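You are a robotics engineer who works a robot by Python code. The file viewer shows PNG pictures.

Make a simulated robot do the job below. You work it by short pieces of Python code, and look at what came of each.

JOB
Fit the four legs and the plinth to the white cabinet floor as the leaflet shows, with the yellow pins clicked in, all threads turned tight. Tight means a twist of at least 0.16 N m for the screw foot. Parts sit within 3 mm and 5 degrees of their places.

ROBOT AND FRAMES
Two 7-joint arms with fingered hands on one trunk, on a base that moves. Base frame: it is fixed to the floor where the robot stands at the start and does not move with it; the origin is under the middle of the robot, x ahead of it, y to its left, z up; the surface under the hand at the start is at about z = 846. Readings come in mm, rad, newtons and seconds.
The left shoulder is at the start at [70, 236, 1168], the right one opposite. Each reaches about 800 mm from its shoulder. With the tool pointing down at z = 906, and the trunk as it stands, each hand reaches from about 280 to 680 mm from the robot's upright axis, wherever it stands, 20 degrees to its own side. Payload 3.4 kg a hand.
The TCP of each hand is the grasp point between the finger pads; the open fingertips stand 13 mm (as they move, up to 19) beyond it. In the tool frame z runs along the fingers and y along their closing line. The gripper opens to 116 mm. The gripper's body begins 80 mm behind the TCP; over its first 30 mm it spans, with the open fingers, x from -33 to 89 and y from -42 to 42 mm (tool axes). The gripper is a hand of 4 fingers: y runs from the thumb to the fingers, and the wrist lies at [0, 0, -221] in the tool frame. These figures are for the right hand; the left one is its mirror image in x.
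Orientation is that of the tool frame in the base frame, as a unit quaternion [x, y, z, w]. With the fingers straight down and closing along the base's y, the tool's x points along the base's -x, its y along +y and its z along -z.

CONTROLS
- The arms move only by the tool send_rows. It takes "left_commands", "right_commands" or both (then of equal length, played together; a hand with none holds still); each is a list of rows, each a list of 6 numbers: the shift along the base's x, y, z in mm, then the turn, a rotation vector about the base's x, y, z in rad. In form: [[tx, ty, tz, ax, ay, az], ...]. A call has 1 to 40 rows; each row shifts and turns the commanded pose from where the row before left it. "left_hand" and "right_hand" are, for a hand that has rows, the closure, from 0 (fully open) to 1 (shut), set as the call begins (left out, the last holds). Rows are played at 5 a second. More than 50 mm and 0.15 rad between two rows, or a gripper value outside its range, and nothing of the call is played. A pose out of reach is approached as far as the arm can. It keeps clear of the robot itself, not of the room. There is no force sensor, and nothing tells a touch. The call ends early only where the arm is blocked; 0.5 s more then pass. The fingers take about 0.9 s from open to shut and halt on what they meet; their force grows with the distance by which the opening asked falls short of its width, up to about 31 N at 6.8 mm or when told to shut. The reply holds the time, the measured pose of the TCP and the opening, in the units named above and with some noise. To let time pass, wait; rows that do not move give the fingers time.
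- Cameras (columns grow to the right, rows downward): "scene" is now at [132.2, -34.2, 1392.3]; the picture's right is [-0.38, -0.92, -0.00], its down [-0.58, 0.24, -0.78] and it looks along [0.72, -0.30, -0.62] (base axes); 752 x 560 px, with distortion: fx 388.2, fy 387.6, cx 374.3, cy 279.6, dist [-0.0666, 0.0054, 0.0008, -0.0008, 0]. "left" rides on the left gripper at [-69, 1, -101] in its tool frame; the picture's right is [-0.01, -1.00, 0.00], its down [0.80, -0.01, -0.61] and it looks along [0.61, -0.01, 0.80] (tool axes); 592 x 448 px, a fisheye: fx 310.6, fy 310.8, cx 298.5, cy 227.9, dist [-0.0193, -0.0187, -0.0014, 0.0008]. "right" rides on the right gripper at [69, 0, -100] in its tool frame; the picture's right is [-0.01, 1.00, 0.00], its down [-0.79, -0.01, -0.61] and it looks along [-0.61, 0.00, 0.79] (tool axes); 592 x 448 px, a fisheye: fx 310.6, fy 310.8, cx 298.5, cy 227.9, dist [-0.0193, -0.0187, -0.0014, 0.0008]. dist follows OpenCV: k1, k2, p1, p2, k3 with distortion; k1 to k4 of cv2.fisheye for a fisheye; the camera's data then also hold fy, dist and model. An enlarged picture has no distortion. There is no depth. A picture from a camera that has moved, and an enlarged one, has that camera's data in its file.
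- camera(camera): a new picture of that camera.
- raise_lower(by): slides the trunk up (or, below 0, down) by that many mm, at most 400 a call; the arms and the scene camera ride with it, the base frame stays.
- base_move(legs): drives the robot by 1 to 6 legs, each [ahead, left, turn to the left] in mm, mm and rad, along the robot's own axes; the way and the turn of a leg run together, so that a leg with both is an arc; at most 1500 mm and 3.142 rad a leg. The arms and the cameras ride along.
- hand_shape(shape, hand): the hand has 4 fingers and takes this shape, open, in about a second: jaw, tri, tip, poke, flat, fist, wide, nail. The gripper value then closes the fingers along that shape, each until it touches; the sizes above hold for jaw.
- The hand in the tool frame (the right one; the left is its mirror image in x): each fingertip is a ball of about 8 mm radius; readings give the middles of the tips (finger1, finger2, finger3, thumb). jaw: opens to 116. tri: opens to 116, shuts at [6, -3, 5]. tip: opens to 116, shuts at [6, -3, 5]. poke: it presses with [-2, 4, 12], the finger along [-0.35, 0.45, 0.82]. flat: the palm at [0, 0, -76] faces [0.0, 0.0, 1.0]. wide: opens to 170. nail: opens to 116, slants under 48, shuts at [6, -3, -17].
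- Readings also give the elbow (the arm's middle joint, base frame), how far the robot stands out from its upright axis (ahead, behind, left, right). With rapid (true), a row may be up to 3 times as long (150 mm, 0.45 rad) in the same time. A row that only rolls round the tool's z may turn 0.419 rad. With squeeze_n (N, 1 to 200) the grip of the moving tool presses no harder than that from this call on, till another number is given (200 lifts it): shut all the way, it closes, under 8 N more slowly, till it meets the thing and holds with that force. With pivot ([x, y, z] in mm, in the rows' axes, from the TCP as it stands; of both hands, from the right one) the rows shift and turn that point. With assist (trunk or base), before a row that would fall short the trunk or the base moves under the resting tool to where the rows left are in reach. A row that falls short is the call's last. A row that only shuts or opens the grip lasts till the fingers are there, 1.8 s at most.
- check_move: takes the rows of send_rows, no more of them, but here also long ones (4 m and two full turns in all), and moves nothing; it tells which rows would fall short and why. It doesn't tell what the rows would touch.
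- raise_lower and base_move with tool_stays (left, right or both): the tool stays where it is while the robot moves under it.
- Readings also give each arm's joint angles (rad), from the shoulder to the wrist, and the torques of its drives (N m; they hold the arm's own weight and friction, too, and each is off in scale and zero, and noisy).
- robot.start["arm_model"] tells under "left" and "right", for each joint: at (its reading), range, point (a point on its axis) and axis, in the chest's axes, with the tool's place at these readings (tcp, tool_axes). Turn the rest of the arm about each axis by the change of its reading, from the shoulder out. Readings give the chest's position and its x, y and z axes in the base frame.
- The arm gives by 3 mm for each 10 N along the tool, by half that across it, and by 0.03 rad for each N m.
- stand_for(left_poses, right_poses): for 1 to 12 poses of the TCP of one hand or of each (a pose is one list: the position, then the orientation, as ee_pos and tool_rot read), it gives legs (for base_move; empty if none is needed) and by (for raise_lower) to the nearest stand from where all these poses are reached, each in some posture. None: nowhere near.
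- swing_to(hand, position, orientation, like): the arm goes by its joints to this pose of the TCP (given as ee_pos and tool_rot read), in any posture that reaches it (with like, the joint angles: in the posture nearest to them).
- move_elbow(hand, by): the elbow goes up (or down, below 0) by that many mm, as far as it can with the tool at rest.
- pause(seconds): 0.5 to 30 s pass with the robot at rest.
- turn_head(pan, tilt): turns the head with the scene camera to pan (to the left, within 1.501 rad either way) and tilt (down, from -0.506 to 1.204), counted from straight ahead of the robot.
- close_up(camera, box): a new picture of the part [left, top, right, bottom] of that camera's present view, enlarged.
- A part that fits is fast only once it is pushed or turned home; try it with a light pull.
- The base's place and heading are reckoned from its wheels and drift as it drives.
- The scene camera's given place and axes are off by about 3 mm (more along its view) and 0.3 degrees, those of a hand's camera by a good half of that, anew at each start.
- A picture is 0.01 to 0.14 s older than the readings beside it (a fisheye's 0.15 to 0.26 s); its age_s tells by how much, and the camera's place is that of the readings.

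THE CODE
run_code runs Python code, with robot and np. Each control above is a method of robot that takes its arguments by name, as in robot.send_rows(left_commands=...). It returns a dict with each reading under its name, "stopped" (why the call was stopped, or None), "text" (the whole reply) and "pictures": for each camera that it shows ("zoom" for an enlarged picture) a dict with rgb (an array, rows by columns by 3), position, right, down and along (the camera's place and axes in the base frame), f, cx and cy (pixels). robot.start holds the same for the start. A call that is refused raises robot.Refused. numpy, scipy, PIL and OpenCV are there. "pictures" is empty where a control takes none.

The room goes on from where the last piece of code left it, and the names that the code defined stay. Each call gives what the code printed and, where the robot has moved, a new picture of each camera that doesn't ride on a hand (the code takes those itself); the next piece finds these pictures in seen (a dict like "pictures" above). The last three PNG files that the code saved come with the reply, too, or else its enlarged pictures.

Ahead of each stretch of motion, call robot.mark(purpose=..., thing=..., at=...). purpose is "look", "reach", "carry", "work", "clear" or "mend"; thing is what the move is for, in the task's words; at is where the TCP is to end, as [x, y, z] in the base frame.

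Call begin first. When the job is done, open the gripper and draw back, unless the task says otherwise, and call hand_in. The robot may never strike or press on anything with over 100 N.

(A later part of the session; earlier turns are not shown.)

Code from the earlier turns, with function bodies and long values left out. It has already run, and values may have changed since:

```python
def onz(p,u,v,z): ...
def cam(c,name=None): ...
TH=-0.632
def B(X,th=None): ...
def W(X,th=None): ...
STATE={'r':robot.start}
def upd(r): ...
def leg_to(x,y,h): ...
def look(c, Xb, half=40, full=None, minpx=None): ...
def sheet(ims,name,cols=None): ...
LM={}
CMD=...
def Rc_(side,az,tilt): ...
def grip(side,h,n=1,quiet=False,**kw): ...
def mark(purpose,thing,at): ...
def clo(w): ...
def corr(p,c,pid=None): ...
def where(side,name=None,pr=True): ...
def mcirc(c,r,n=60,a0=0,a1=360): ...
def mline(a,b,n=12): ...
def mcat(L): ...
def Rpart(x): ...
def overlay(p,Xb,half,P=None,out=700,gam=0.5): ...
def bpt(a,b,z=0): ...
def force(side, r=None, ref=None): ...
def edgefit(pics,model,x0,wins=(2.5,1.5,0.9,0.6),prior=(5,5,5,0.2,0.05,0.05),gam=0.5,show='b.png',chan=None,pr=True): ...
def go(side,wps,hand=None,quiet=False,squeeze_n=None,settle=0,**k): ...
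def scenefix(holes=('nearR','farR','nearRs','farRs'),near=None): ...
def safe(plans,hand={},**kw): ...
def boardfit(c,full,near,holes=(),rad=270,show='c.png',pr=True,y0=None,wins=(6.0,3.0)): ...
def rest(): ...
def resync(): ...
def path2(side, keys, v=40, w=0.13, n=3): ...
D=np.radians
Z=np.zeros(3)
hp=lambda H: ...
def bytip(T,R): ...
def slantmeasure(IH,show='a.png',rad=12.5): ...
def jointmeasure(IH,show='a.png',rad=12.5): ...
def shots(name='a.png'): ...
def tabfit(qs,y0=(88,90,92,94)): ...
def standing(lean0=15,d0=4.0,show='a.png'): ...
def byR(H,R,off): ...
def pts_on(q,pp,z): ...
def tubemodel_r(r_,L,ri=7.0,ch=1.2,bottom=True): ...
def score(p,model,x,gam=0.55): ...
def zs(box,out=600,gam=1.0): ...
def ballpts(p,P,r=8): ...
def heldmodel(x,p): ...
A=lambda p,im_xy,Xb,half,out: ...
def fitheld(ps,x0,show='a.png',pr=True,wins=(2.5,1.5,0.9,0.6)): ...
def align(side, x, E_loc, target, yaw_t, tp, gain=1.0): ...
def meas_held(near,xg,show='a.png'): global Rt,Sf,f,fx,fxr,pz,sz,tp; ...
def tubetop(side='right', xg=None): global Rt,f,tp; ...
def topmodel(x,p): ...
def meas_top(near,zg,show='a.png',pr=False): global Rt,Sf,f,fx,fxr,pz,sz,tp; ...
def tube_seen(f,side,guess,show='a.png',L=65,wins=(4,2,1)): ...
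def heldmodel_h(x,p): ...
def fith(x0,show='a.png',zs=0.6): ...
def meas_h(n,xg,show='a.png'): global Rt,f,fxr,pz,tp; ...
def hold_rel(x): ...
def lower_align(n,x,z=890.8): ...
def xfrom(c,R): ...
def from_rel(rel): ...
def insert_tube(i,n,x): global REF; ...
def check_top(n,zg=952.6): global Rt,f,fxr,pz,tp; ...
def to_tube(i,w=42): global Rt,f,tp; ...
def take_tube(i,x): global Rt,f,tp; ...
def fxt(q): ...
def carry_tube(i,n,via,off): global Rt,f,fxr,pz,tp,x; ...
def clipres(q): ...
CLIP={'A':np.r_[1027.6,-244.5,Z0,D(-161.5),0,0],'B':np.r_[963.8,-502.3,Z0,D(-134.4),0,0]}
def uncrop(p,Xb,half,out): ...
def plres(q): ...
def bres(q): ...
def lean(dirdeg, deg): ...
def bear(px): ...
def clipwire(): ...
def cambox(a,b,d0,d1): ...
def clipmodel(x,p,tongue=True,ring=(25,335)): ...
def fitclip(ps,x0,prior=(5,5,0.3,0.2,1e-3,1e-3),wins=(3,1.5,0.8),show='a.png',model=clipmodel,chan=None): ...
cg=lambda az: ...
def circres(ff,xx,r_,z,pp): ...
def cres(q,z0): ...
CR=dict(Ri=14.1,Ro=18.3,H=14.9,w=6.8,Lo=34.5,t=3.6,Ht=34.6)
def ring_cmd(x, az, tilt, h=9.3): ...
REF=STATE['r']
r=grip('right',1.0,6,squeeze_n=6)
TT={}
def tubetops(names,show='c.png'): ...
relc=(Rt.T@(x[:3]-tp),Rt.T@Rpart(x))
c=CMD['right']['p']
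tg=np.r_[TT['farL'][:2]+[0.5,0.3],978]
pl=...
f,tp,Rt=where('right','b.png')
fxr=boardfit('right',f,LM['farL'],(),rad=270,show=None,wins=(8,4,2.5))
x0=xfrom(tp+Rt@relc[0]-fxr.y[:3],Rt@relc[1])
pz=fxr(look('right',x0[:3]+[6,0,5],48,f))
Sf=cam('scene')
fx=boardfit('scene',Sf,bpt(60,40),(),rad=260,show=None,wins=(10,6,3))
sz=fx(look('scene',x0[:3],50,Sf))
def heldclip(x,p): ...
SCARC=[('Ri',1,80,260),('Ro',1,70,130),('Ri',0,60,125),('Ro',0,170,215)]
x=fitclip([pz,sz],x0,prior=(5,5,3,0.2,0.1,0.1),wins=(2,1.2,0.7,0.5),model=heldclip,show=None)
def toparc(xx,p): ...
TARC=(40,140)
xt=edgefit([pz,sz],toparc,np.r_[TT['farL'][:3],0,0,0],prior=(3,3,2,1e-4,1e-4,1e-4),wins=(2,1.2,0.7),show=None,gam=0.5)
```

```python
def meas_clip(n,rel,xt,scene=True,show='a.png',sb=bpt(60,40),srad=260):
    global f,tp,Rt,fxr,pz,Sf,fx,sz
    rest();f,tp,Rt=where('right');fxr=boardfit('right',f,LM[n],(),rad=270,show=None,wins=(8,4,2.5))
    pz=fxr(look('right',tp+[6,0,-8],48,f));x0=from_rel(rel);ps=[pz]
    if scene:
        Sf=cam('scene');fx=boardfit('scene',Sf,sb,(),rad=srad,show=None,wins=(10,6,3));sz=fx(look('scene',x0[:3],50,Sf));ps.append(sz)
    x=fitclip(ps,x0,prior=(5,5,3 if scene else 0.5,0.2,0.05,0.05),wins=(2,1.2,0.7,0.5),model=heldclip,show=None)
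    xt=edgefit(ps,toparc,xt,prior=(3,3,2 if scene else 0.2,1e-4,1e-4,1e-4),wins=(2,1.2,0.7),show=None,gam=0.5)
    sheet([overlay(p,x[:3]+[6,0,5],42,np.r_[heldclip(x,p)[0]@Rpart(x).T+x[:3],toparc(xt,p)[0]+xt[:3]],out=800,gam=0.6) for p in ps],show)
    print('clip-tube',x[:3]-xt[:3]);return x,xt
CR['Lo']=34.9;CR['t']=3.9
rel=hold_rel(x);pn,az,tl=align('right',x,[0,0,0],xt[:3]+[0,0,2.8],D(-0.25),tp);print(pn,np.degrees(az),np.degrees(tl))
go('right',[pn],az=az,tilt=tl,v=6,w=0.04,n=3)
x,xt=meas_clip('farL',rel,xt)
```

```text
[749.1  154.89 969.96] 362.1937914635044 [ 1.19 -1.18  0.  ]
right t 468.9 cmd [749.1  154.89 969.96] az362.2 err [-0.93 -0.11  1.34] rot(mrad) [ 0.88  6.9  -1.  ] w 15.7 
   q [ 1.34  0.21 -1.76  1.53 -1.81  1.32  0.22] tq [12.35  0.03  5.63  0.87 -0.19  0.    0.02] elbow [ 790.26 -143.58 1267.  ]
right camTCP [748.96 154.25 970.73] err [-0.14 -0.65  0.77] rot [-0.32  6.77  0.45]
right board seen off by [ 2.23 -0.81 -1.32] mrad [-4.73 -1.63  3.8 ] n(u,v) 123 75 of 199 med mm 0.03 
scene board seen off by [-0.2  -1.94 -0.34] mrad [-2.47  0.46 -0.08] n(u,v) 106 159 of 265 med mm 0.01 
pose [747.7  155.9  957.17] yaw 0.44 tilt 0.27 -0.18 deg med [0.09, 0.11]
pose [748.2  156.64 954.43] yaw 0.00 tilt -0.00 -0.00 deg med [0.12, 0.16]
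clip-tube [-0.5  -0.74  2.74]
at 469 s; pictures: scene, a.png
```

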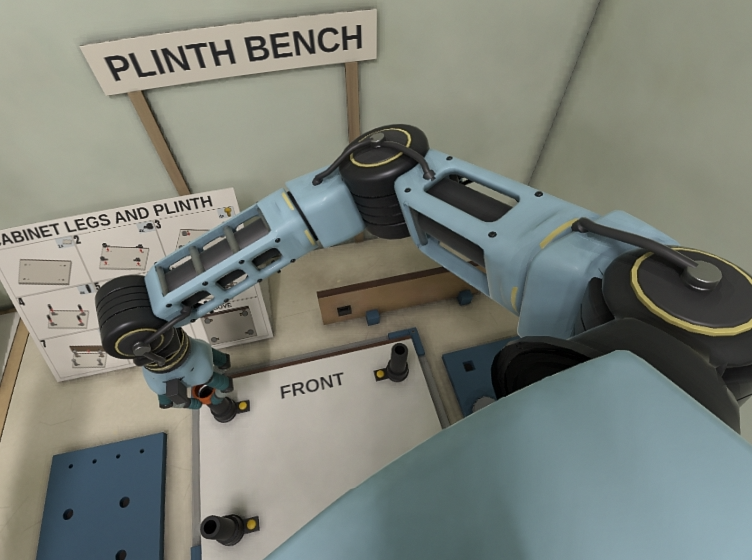

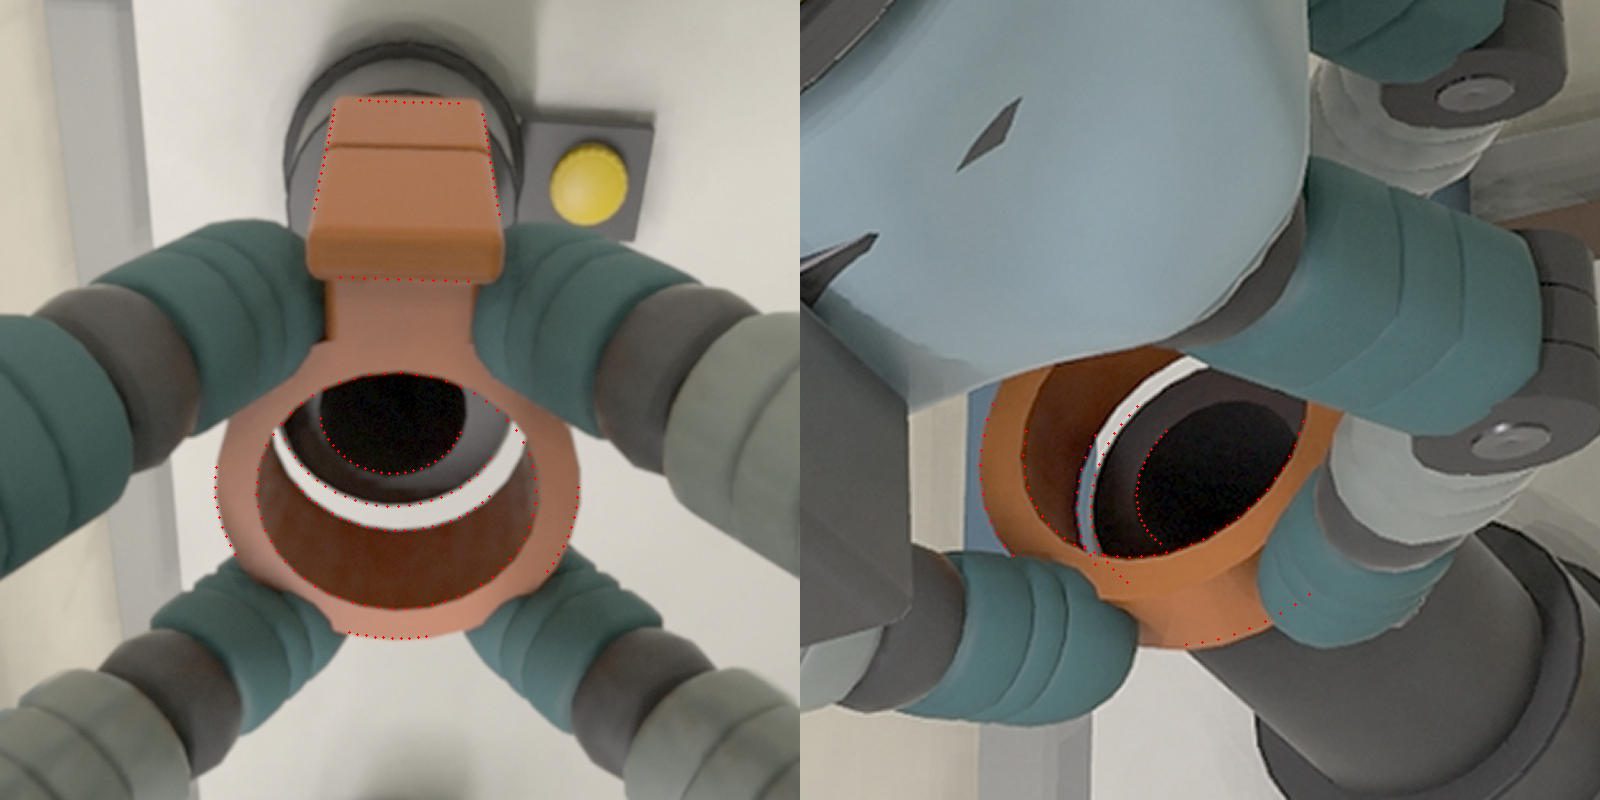

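```python
REF=STATE['r'];rel=hold_rel(x);mark('work','orange clip',[*LM['farL'][:2],902])
c=CMD['right']['p']+[0.4,0.4,0]
r=go('right',[c+[0,0,-1],c+[0,0,-10]],v=3,ease=False,blend=0.5);print(force('right',None,REF))
x,xt=meas_clip('farL',rel,xt)
```

```text
right t 471.7 cmd [749.5  155.29 959.96] az362.2 err [ 0.8  -2.41  1.04] rot(mrad) [ 0.88  6.9  -1.  ] w 15.6 
   q [ 1.33  0.2  -1.77  1.51 -1.83  1.3   0.21] tq [11.76 -0.06  5.67  0.66 -0.1  -0.02  0.  ] elbow [ 788.58 -143.32 1262.3 ]
[-0.05  0.15  0.87]
right camTCP [749.58 154.39 960.63] err [ 0.08 -0.9   0.67] rot [-0.55  5.31  0.96]
right board seen off by [ 1.44 -0.   -1.36] mrad [-4.2  -1.89  2.78] n(u,v) 128 76 of 206 med mm 0.02 
scene board seen off by [-0.26 -1.78 -0.33] mrad [-2.55  0.13  0.09] n(u,v) 104 157 of 261 med mm 0.01 
pose [749.05 155.48 946.82] yaw 0.84 tilt 1.12 -0.04 deg med [0.12, 0.1]
pose [748.68 155.76 954.7 ] yaw 0.00 tilt -0.00 -0.00 deg med [0.12, 0.08]
clip-tube [ 0.38 -0.29 -7.89]
at 472 s; pictures: scene, a.png
```

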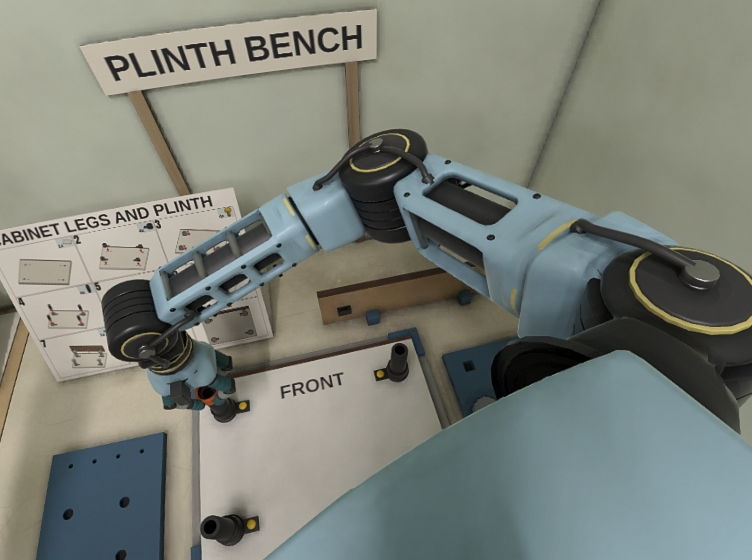

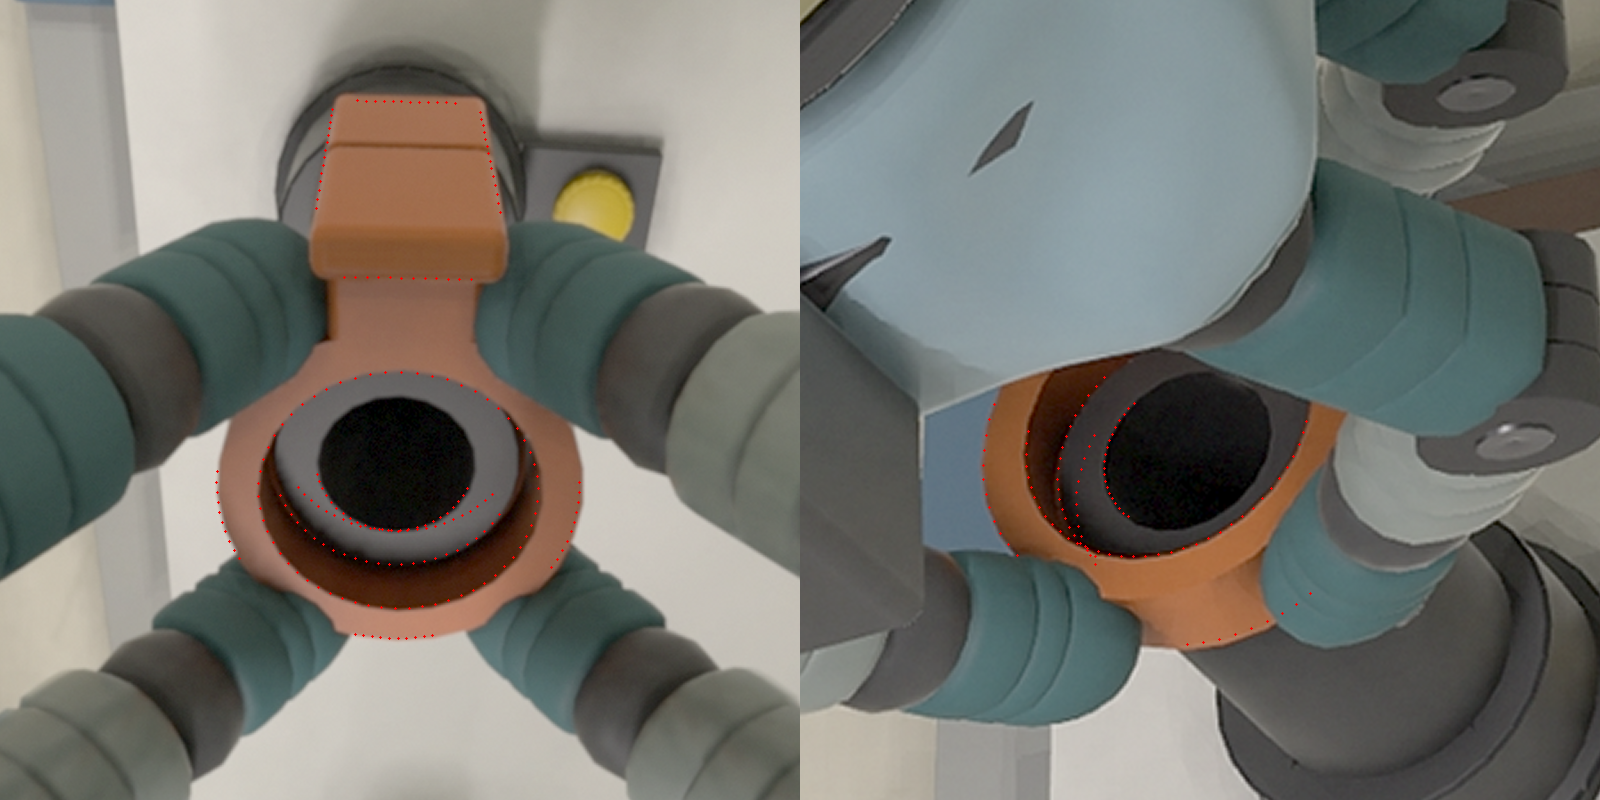

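```python
rel=hold_rel(x);c=CMD['right']['p'];e=c+[-1.4,1.6,-53]
r=go('right',[c+[-0.7,1.0,-12],e],az=CMD['right']['az']-D(0.8),v=10,blend=4);F=force('right',None,REF);print(F,r['right_fingertips'])
if F[2]<4:
    r=go('right',[e+[0,0,-6]],v=3,ease=False,settle=1);print(force('right',None,REF),r['right_fingertips'])
f,tp,Rt=where('right','b.png');fxr=boardfit('right',f,LM['farL'],(),rad=270,show=None,wins=(8,4,2.5));pz=fxr(look('right',tp+[6,0,-8],48,f))
def tonguemodel(x,p):
    c=CR;H=c['H']
    return mcat([mline((c['Lo']-c['t']+0.3,-5,c['Ht']-0.3),(c['Lo']-c['t']+0.3,5,c['Ht']-0.3),12),mline((c['Lo']-0.2,-5,0.2),(c['Lo']-0.2,5,0.2),12)]+[mline((c['Lo']-0.3,s*c['w'],2),(c['Lo']-0.3,s*c['w'],c['Ht']-4),14) for s in(1,-1)]+[mcirc((0,0,H),c['Ro'],10,a,b) for a,b in[(80,110),(250,280)]]+[mcirc((0,0,H),c['Ri'],20,-50,50)])
x=fitclip([pz],from_rel(rel),prior=(3,3,1,0.2,0.02,0.02),wins=(2,1.2,0.7,0.5),model=tonguemodel)
print('tongue at',x[:3]+Rpart(x)@[33,0,30])
```

```text
right t 475.2 cmd [748.1  156.89 906.96] az361.4 err [ 1.23 -0.14 -0.46] rot(mrad) [ 1.39 -1.55  6.56] w 15.3 
   q [ 1.24  0.15 -1.82  1.39 -1.89  1.21  0.19] tq [11.96 -1.02  5.32  0.76 -0.15 -0.04  0.  ] elbow [ 776.46 -132.86 1238.8 ]
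[ 0.04 -0.1   1.3 ] [[18.5, 14.7, 4.3], [-18.7, 14.6, 4.0], [-18.7, -12.6, 4.7], [19.9, -13.9, 4.1]]
right t 476.4 cmd [748.1  156.89 900.96] az361.4 err [ 1.05 -0.4   0.74] rot(mrad) [-0.42 -2.11 -1.7 ] w 16.8 
   q [ 1.23  0.14 -1.82  1.37 -1.89  1.2   0.19] tq [11.14 -0.93  4.6   0.67 -0.15 -0.14  0.02] elbow [ 774.97 -128.62 1239.9 ]
[ 0.09 -0.57  4.05] [[19.9, 13.3, 2.6], [-18.6, 15.0, 3.1], [-18.6, -13.3, 3.2], [19.9, -13.9, 4.1]]
right camTCP [749.02 155.8  902.67] err [ 0.92 -1.1   1.71] rot [-1.37 -0.29 -2.03]
right board seen off by [ 2.29 -1.81 -0.06] mrad [-3.29  0.27  2.72] n(u,v) 53 75 of 129 med mm 0.01 
pose [748.48 158.55 888.13] yaw 0.01 tilt 0.52 -0.94 deg med [0.04]
tongue at [780.99 158.28 918.66]
at 476 s; pictures: scene, b.png, a.png
```

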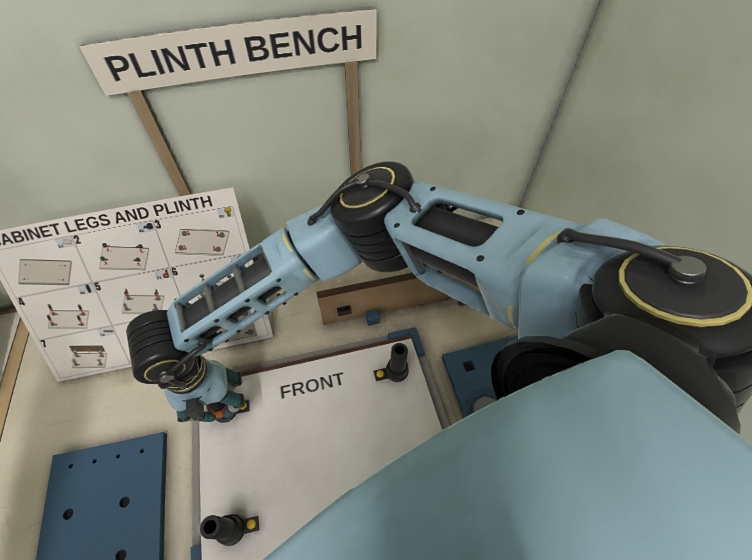

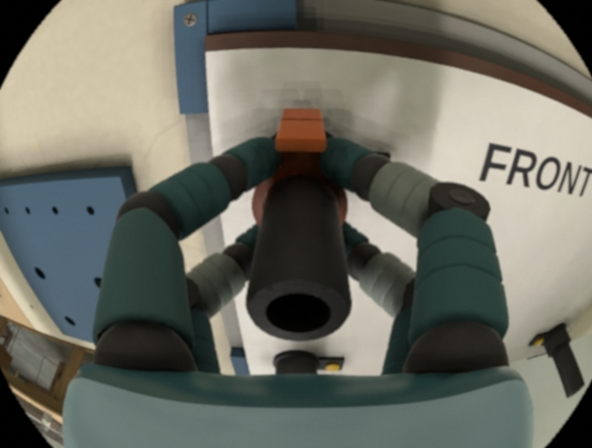

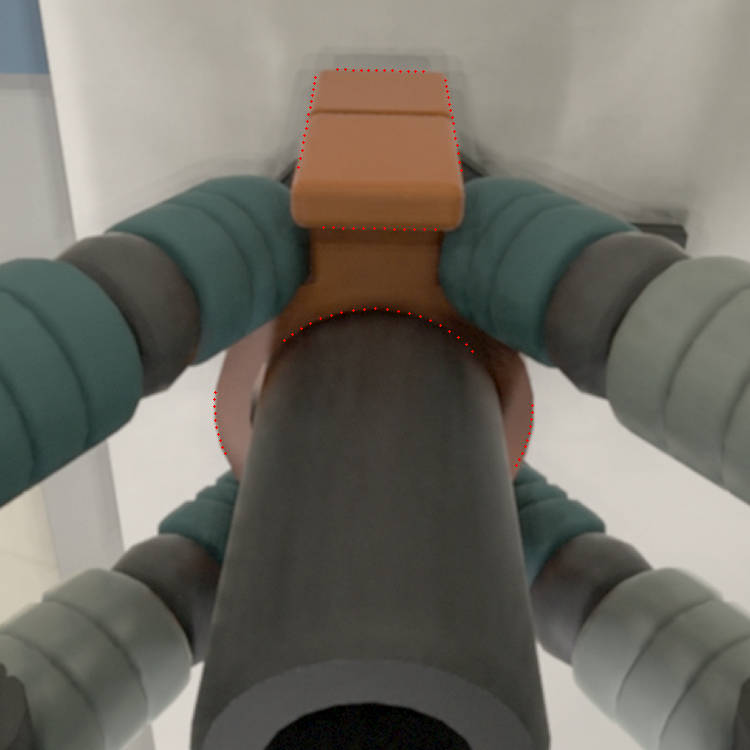

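```python
c=CMD['right']['p']+[-0.9,-1.5,0.5]
go('right',[c],n=2,ease=False,quiet=True)
mark('clear','orange clip',c+[0,0,90])
r=grip('right',clo(36),3);rest()
f,tp,Rt=where('right');fxr=boardfit('right',f,LM['farL'],(),rad=270,show=None,wins=(8,4,2.5));pz=fxr(look('right',tp+[6,0,-8],48,f))
x=fitclip([pz],np.r_[LM['farL'][:2],888,0,0,0],prior=(3,3,0.5,0.2,0.01,0.01),wins=(2.5,1.5,0.7,0.5),model=tonguemodel)
print('tongue at',x[:3]+Rpart(x)@[33,0,30])
```

```text
right t 479.0 cmd [747.2  155.39 901.46] az361.4 err [0.8  0.63 0.64] rot(mrad) [-1.71  1.68 -1.68] w 36.3 
   q [ 1.22  0.14 -1.83  1.37 -1.9   1.2   0.2 ] tq [11.9  -0.8   5.19  0.88 -0.12 -0.03 -0.01] elbow [ 775.33 -134.19 1236.7 ]
right camTCP [749.05 156.78 901.63] err [1.85 1.39 0.17] rot [-0.96  0.63 -3.64]
right board seen off by [3.4  0.21 0.03] mrad [-4.81  0.4   4.38] n(u,v) 46 81 of 129 med mm 0.01 
pose [747.23 157.46 888.34] yaw 0.18 tilt -0.10 -0.74 deg med [0.08]
tongue at [779.84 157.62 918.76]
at 480 s; pictures: scene, a.png
```

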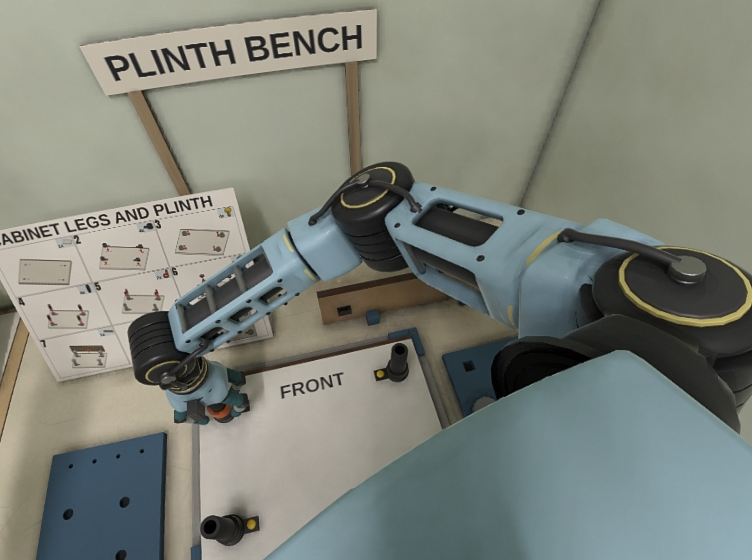

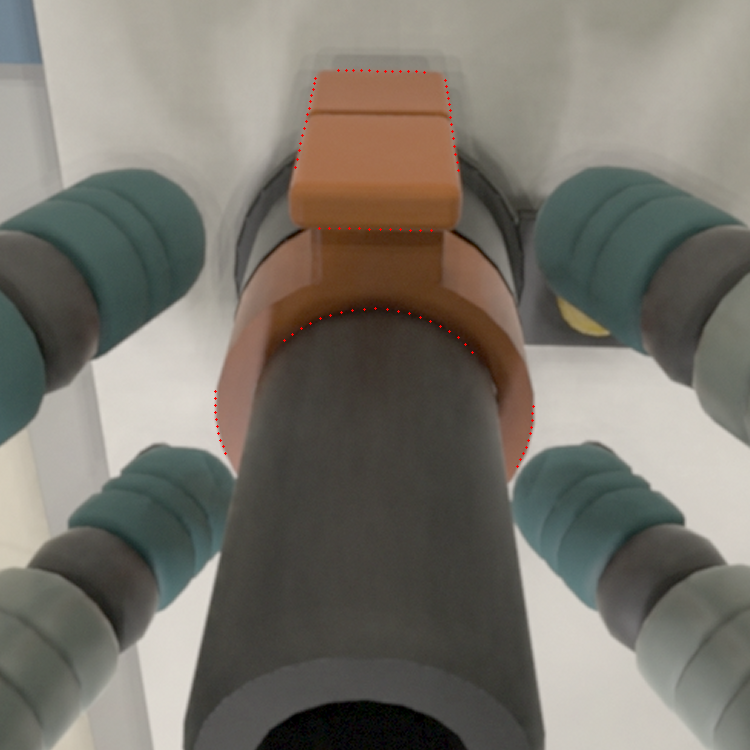

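```python
TONG={'farL':x[:3]+Rpart(x)@[33,0,30]}
c=CMD['right']['p'];Bp=CLIP['B'][:3];mark('reach','second orange clip',[*Bp[:2],857])
t0=CMD['right']['tilt'];a0=CMD['right']['az']
pl=path2('right',[(c+[0,0,35],a0,t0),(c+[0,0,78],a0,t0),(np.array([790,60,1005.]),D(368),Z),(np.array([900,-330,1010.]),D(398),lean(125,2)),(np.array([958,-485,985.]),D(410),lean(125,3)),(np.array([962,-497,895.]),D(410),lean(125,3))],v=42,w=0.147)
print(len(pl[0]));safe({'right':pl},{'right':clo(33)});rest();f,tp,Rt=where('right','b.png')
pz=corr(look('right',Bp+[-4,-4,12],48,f),'right');x=CLIP['B'].copy();x[2]=842.5
sheet([overlay(pz,x[:3]+[-5,-2,15],50,clipwire()[0]@Rpart(x).T+x[:3],out=800,gam=0.7)],'a.png')
```

```text
29
right t 486.4 cmd [ 962. -497.  895.] az410.0 err [ 0.88 -0.83  0.3 ] rot(mrad) [-3.2   3.18 -4.23] w 31.8 
   q [ 1.13  1.39 -1.9   1.   -1.22  0.87 -2.48] tq [ 6.27  6.15  3.41 -2.26 -0.13 -0.07  0.02] elbow [ 710.05 -443.   1298.1 ]
right camTCP [ 962.81 -497.    894.32] err [ 0.81 -0.   -0.68] rot [-2.32  2.62 -4.7 ]
at 487 s; pictures: scene, b.png, a.png
```

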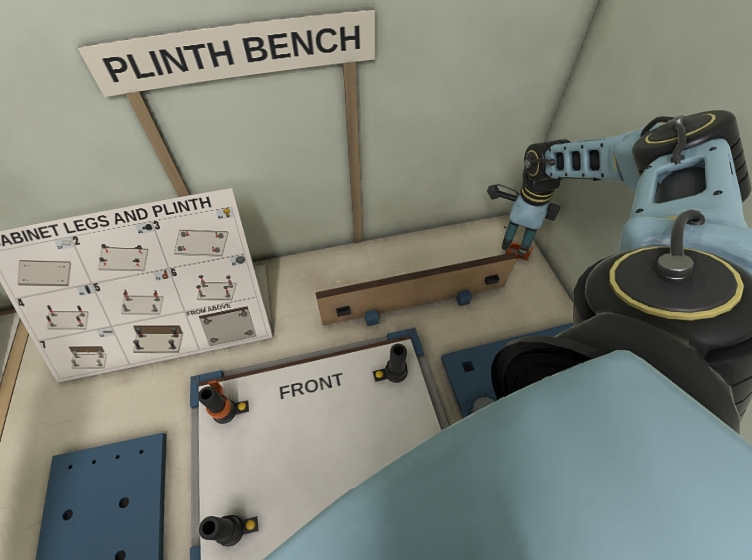

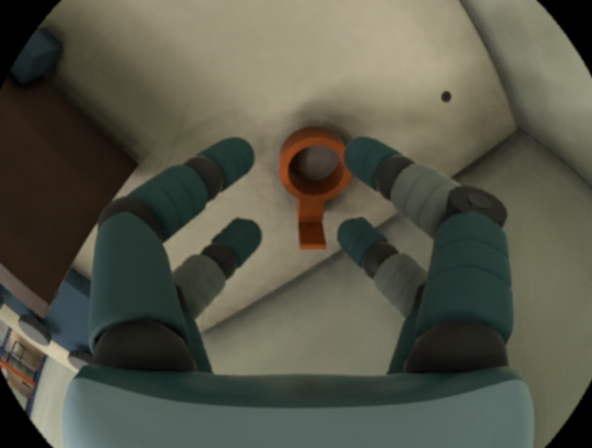

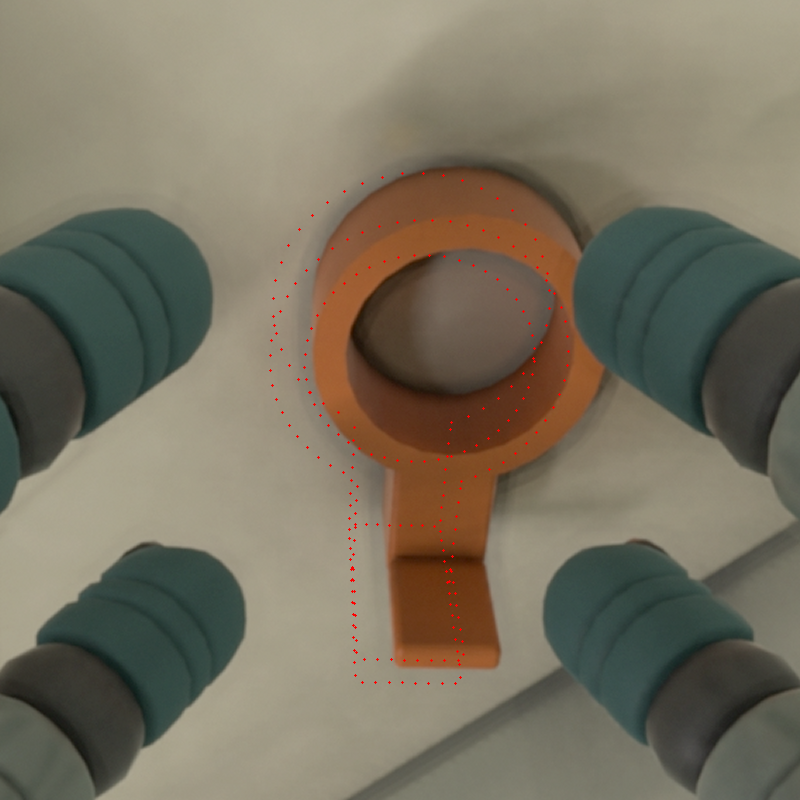

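```python
x0=x.copy();x0[:3]+=Rt@[1,5,0];x0[2]=842.5
def clipmodel2(x,p):
    c=CR;H=c['H'];v=Rpart(x).T@(B(p['position'])-x[:3]);az=np.degrees(np.arctan2(v[1],v[0]))
    return mcat([mcirc((0,0,H),c['Ri'],60),mcirc((0,0,0),c['Ri'],24,az+125,az+235),mcirc((0,0,0),c['Ro'],24,az-50,az+50),mcirc((0,0,H),c['Ro'],16,az+95,az+150),mcirc((0,0,H),c['Ro'],16,az+210,az+265),
       mline((c['Lo']-0.3,-5,c['Ht']-0.3),(c['Lo']-0.3,5,c['Ht']-0.3),12),mline((c['Lo']-c['t'],-5,H),(c['Lo']-c['t'],5,H),8)]+[mline((c['Lo']-c['t']+0.3,s*c['w'],H+3),(c['Lo']-c['t']+0.3,s*c['w'],c['Ht']-2),14) for s in(1,-1)]+[mline((19,s*c['w'],H),(29,s*c['w'],H),8) for s in(1,-1)])
x=fitclip([pz],x0,prior=(5,5,3,0.2,1e-3,1e-3),wins=(2.5,1.5,0.8,0.5),model=clipmodel2)
fc=corr(f,'right');print([B(onz(fc,*q,x[2])) for q in[(205,331),(300,275),(517,127)]],B(onz(fc,490,55,x[2])))
tl=lean(125,3);az=D(410);g=ring_cmd(x,az,tl,10.3);R=Rc_('right',az,tl);print(g)
K=np.array([[sx*28.5+2.4,sy*56-1.1,-40] for sx in(1,-1) for sy in(1,-1)]+[[-50,6,-90],[-50,-6,-90]])@R.T+g-(CMD['right']['p']-tp);print(K)
```

```text
pose [ 967.59 -505.72  840.51] yaw -134.97 tilt 0.01 -0.00 deg med [0.06]
[array([ 791.03, -568.45,  840.51]), array([ 903.72, -569.3 ,  840.51]), array([1085.36, -569.22,  840.51])] [1086.94 -516.55  840.51]
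[ 965.93 -508.04  856.56]
[[1027.42 -517.9   898.19]
 [ 941.71 -446.03  892.53]
 [ 990.77 -561.55  898.96]
 [ 905.06 -489.68  893.3 ]
 [ 936.48 -546.33  946.74]
 [ 927.29 -538.63  946.14]]
at 487 s; pictures: a.png
```

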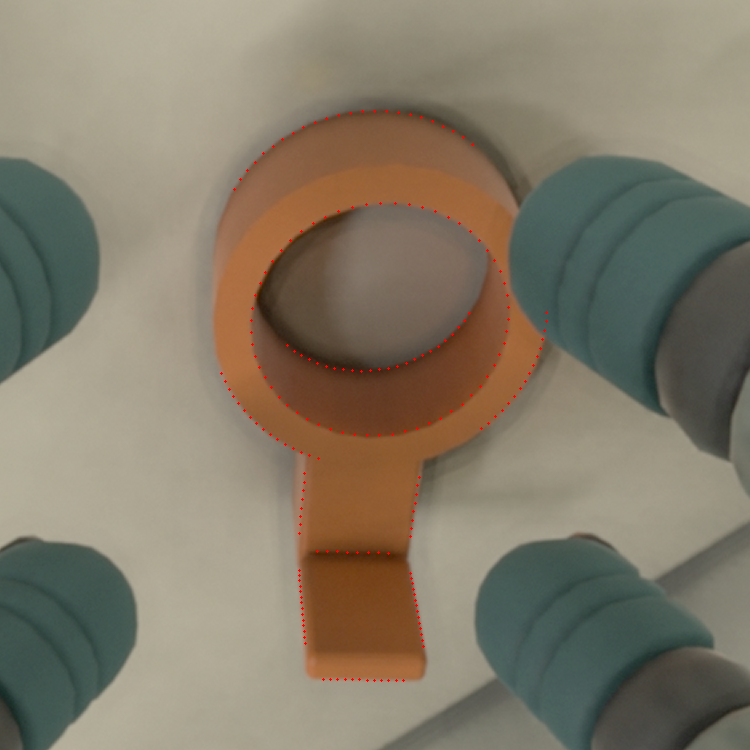

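```python
az=D(408);tl=lean(115,2.5);g=ring_cmd(x,az,tl,11.0);REF=STATE['r']
r=go('right',[np.r_[g[:2]+[-0.3,0.5],880],g],az=az,tilt=tl,v=12,blend=6,azspan=(0,0.5));rest();print(force('right',None,REF))
f,tp,Rt=where('right','b.png')
pz=corr(look('right',x[:3]+Rpart(x)@[6,0,15],45,f),'right');x=fitclip([pz],x,prior=(5,5,3,0.2,1e-3,1e-3),wins=(3,1.5,0.8,0.5),model=clipmodel2)
print('ring in tool',Rt.T@(x[:3]+[0,0,9.3]-tp),STATE['r']['right_fingertips'])
```

```text
right t 488.6 cmd [ 965.9  -508.04  857.26] az408.0 err [ 0.77  0.46 -0.96] rot(mrad) [ 3.12 -0.91  2.79] w 31.8 
   q [ 0.96  1.22 -1.87  0.71 -0.99  0.84 -2.64] tq [ 5.9   7.19  2.37 -3.3  -0.09 -0.13 -0.01] elbow [ 731.88 -417.96 1264.9 ]
[ 0.62  1.2  -2.25]
right camTCP [ 966.2  -507.9   858.39] err [0.3  0.13 1.13] rot [ 3.01 -0.07  2.31]
pose [ 967.5  -505.33  841.87] yaw -134.73 tilt 0.02 -0.00 deg med [0.05]
ring in tool [ 2.89 -1.02  7.15] [[18.5, 24.3, 5.4], [-19.2, 24.7, 5.3], [-18.5, -23.8, 4.8], [19.9, -24.3, 4.8]]
at 489 s; pictures: scene, b.png, a.png
```

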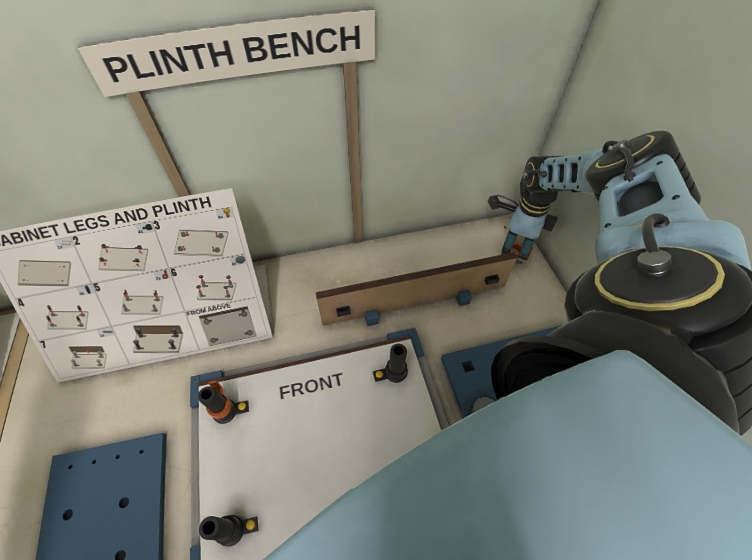

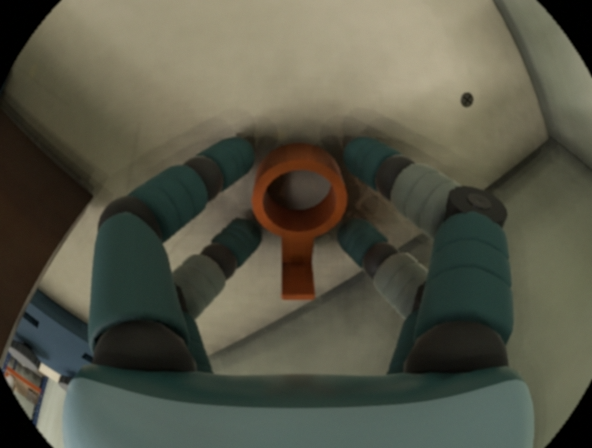

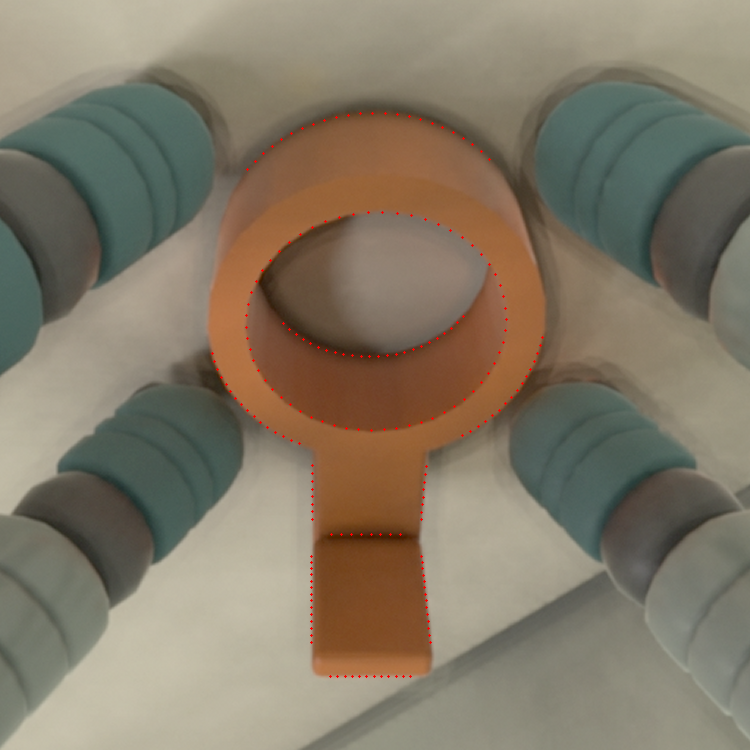

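```python
r=go('right',[CMD['right']['p']+[0.2,0.2,-2.0]],n=1,ease=False,settle=5,hand=1.0,squeeze_n=6);print(r['right_fingertips'],force('right',None,REF))
f,tp,Rt=where('right','b.png')
pz=corr(look('right',x[:3]+Rpart(x)@[6,0,15],45,f),'right');x=fitclip([pz],x,prior=(5,5,1,0.2,0.03,0.03),wins=(2.5,1.5,0.8,0.5),model=clipmodel2)
print('ring in tool',Rt.T@(x[:3]+[0,0,9.3]-tp))
```

```text
right t 490.7 cmd [ 966.1  -507.84  855.26] az408.0 err [ 1.31  0.44 -0.46] rot(mrad) [ 1.64 -2.26  2.8 ] w 14.1 
   q [ 0.95  1.22 -1.87  0.7  -0.99  0.84 -2.64] tq [ 6.4   7.62  2.03 -3.44 -0.07 -0.04 -0.01] elbow [ 728.37 -413.84 1260.1 ]
[[18.7, 14.3, 4.4], [-19.3, 12.0, 3.1], [-18.4, -15.6, 3.9], [19.0, -11.1, 2.8]] [ 0.54  1.37 -1.65]
right camTCP [ 967.45 -507.34  855.36] err [1.35 0.49 0.1 ] rot [ 3.07 -2.83  2.85]
pose [ 968.47 -505.    841.97] yaw -131.69 tilt 0.20 -0.48 deg med [0.06]
ring in tool [ 2.48 -0.97  4.02]
at 491 s; pictures: scene, b.png, a.png
```

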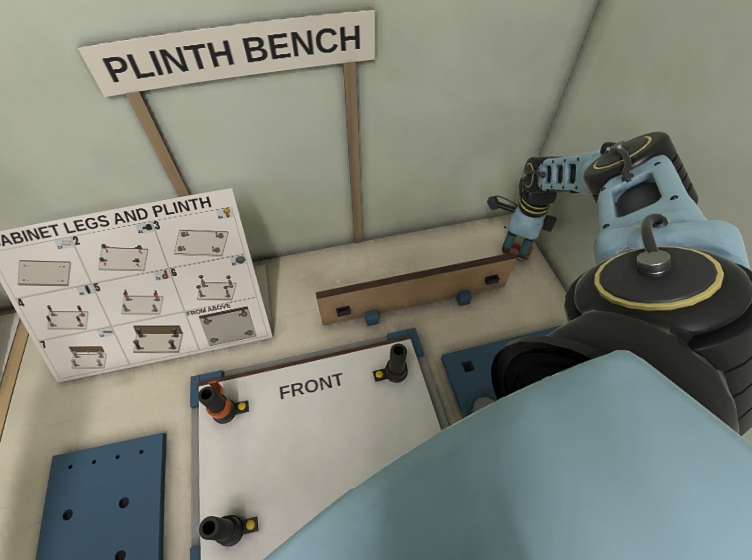

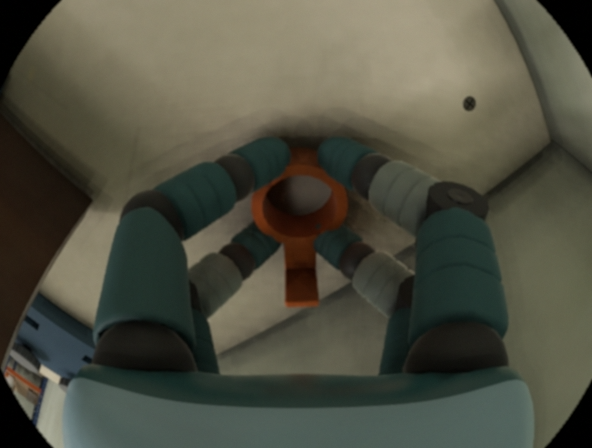

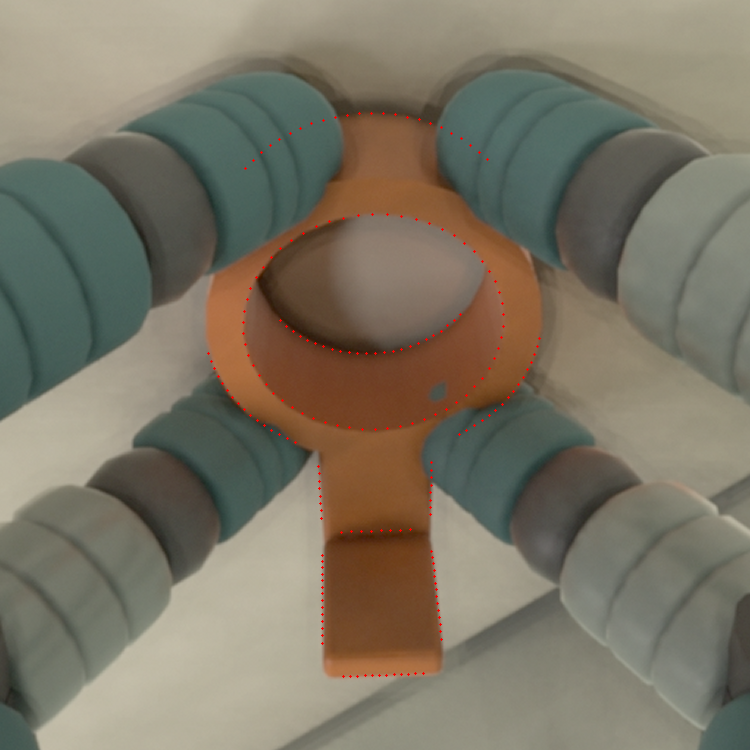

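```python
relc=(Rt.T@(x[:3]-tp),Rt.T@Rpart(x));c=CMD['right']['p'];t0=CMD['right']['tilt'];a0=CMD['right']['az']
mark('carry','second orange clip',[*LM['farR'][:2],902])
pl=path2('right',[(c+[-0.5,2,20],a0,t0),(c+[-3,14,100],a0,t0),(np.array([945,-420,1005.]),D(375),lean(115,1.5)),(np.array([905,-230,1010.]),D(295),Z),(np.array([863,-39,1005.]),D(208),lean(272,2.5))],v=35,w=0.147)
print(len(pl[0]));safe({'right':pl})
S2=W([297,50,0]);leg=leg_to(S2[0],S2[1],TH);print(leg)
r=upd(robot.base_move(legs=[leg]));print(B([*r['robot x, y, heading'][:2],0]),np.degrees(r['robot x, y, heading'][2]-TH),r['right_fingertips'],r['right_joint angles'])
resync()
r=upd(robot.turn_head(pan=-0.25,tilt=0.95))
Sf,fx=scenefix();f,tp,Rt=where('right','b.png')
```

```text
38
right t 499.6 cmd [ 863.  -39. 1005.] az208.0 err [-1.35 -0.13  0.7 ] rot(mrad) [-2.04 -3.76 -0.96] w 14.0 
   q [ 1.33  0.94 -1.63  1.88 -1.78  1.33  2.51] tq [ 9.96  1.65  5.68  0.46 -0.07 -0.06 -0.02] elbow [ 790.27 -337.41 1293.4 ]
[-46.11978279735707, 120.80099568162764, -0.457]
[303.37  58.27   0.  ] -0.17188733853924712 [[18.7, 14.3, 4.4], [-19.4, 10.0, 2.9], [-18.4, -15.6, 3.9], [18.8, -10.4, 3.2]] [1.326, 0.937, -1.634, 1.88, -1.785, 1.326, 2.505]
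left [ 707.49  429.39 1170.2 ] -59.627206515929416 [ 0.  0. -0.]
right [ 750.03 -149.74 1004.8 ] 181.7695339009682 [ 0.04 -0.02  0.  ]
scene board seen off by [ 0.21 -0.65 -0.39] mrad [-1.29 -0.19  2.55] n(u,v) 214 224 of 438 med mm 0.01 
right camTCP [ 747.48 -148.28 1006.4 ] err [-2.55  1.46  1.6 ] rot [-0.76 -1.52  0.82]
at 503 s; pictures: scene, b.png
```

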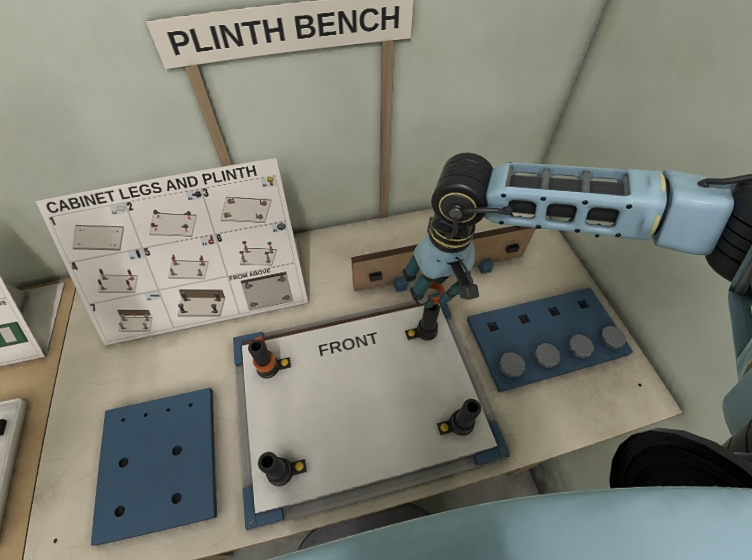

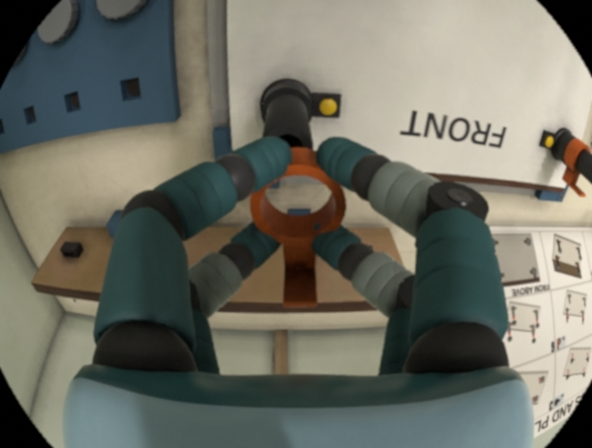

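```python
fxr=boardfit('right',f,LM['farR'],(),rad=270,show=None,wins=(8,4,2.5))
x0=xfrom(tp+Rt@relc[0]-fxr.y[:3],Rt@relc[1]);pz=fxr(look('right',x0[:3]+[6,0,5],48,f));sz=fx(look('scene',x0[:3],50,Sf))
tubetops(['farR'])
sheet([overlay(p,x0[:3]+[6,0,5],48,np.r_[clipwire()[0]@Rpart(x0).T+x0[:3]],out=800,gam=0.6) for p in (pz,sz)],'a.png')
v=B(sz['position'])-x0[:3];print(np.degrees(np.arctan2(v[1],v[0])))
```

```text
right board seen off by [-1.29 -0.55 -0.07] mrad [-3.39  1.54  0.17] n(u,v) 45 47 of 93 med mm 0.02 
pose [ 746.52 -153.39  952.72] yaw -0.00 tilt -0.43 -0.51 deg med [0.1]
farR [ 0.54 -0.43]
150.13738006502683
at 503 s; pictures: c.png, a.png
```

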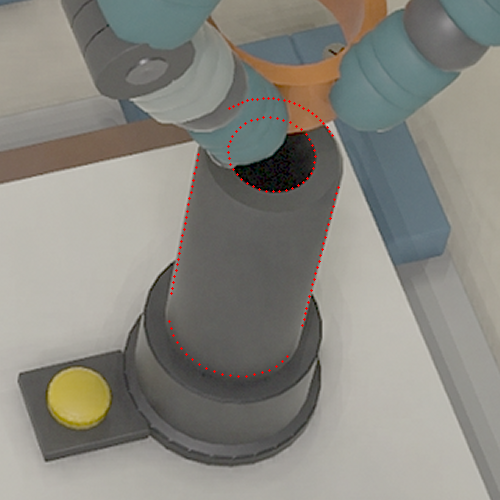

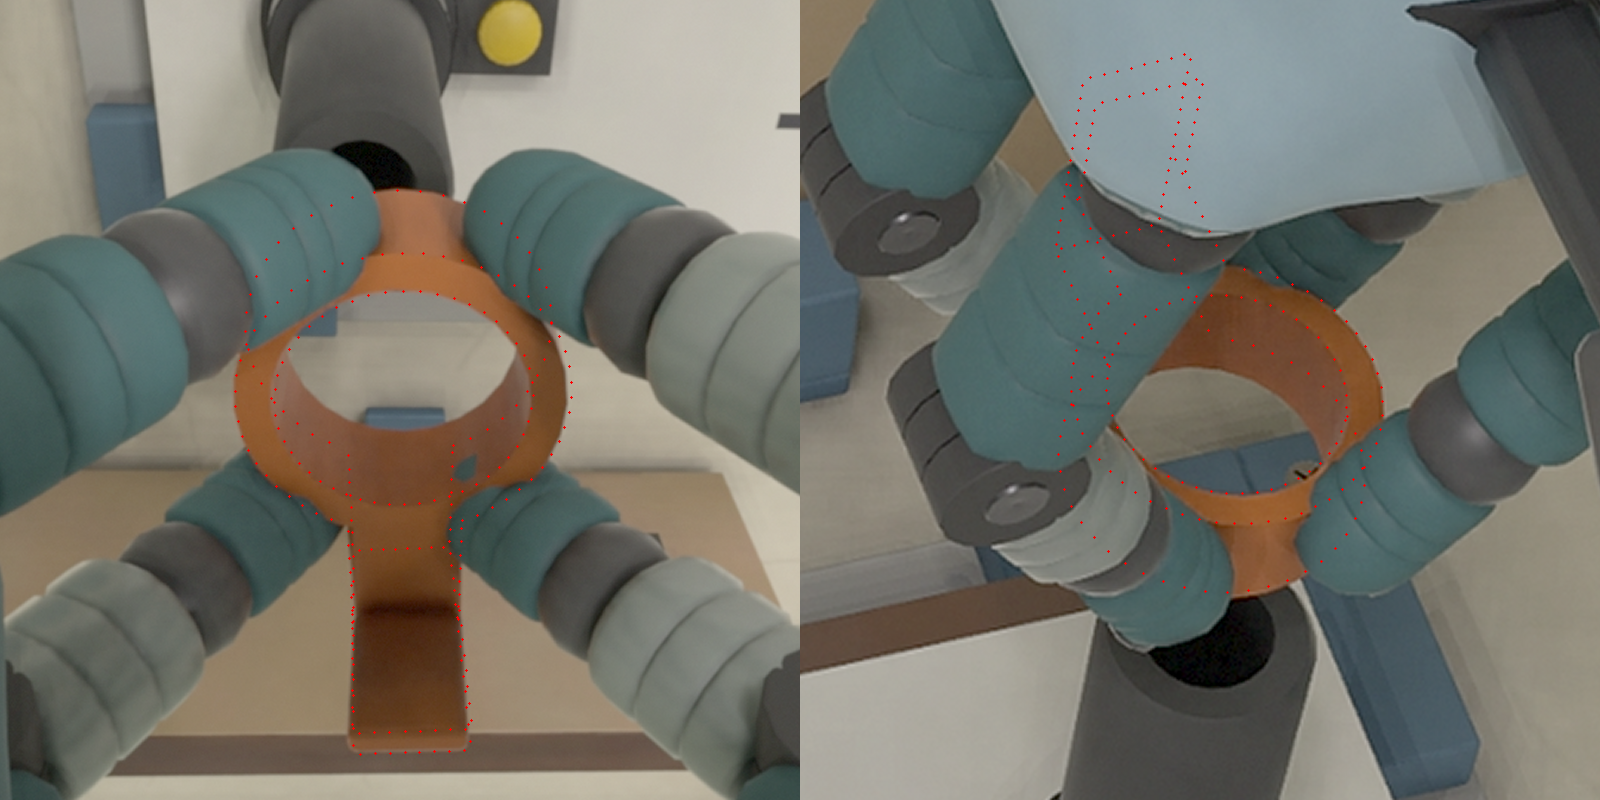

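```python
SCARC=[('Ri',1,110,345),('Ro',1,250,290),('Ri',0,270,355),('Ro',0,160,190)];TARC=(280,380)
x=fitclip([pz,sz],x0,prior=(5,5,3,0.2,0.1,0.1),wins=(2,1.2,0.7,0.5),model=heldclip,show='c.png')
rel=hold_rel(x);xt=np.r_[746.3,-153.2,953.2,0,0,0]
pn,az,tl=align('right',x,[0,0,0],xt[:3]+[0,0,3.5],D(-0.25),tp);print(pn,np.degrees(az),np.degrees(tl))
go('right',[pn+[0,0,12],pn],az=az,tilt=tl,v=12,w=0.04,blend=6)
x,xt=meas_clip('farR',rel,xt,sb=bpt(0,0),srad=400)
```

```text
pose [ 746.66 -148.39  992.82] yaw 3.06 tilt 2.44 -0.56 deg med [0.08, 0.09]
[ 749.84 -154.03  968.66] 178.47283340677313 [-0.17 -0.46  0.  ]
right t 504.4 cmd [ 749.84 -154.03  968.66] az178.5 err [-2.57  3.14  1.64] rot(mrad) [ 0.85 -5.23  5.04] w 14.0 
   q [ 1.27  0.89 -1.67  1.82 -1.86  1.29  2.57] tq [ 9.99  1.88  5.57  0.67 -0.14 -0.07  0.  ] elbow [ 556.75 -376.65 1281.3 ]
right camTCP [ 747.4  -150.86  970.16] err [-2.44  3.17  1.5 ] rot [ 0.5  -6.03  6.55]
right board seen off by [-1.6   0.42 -0.12] mrad [-1.09  0.21 -0.06] n(u,v) 37 45 of 83 med mm 0.03 
scene board seen off by [ 0.16 -0.6  -0.39] mrad [-1.24 -0.48  2.43] n(u,v) 202 222 of 424 med mm 0.01 
pose [ 746.78 -152.64  956.85] yaw 0.21 tilt 0.26 0.12 deg med [0.05, 0.12]
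pose [ 746.16 -153.06  953.46] yaw 0.00 tilt 0.00 0.00 deg med [0.13, 0.1]
clip-tube [0.61 0.42 3.39]
at 505 s; pictures: scene, c.png, a.png
```

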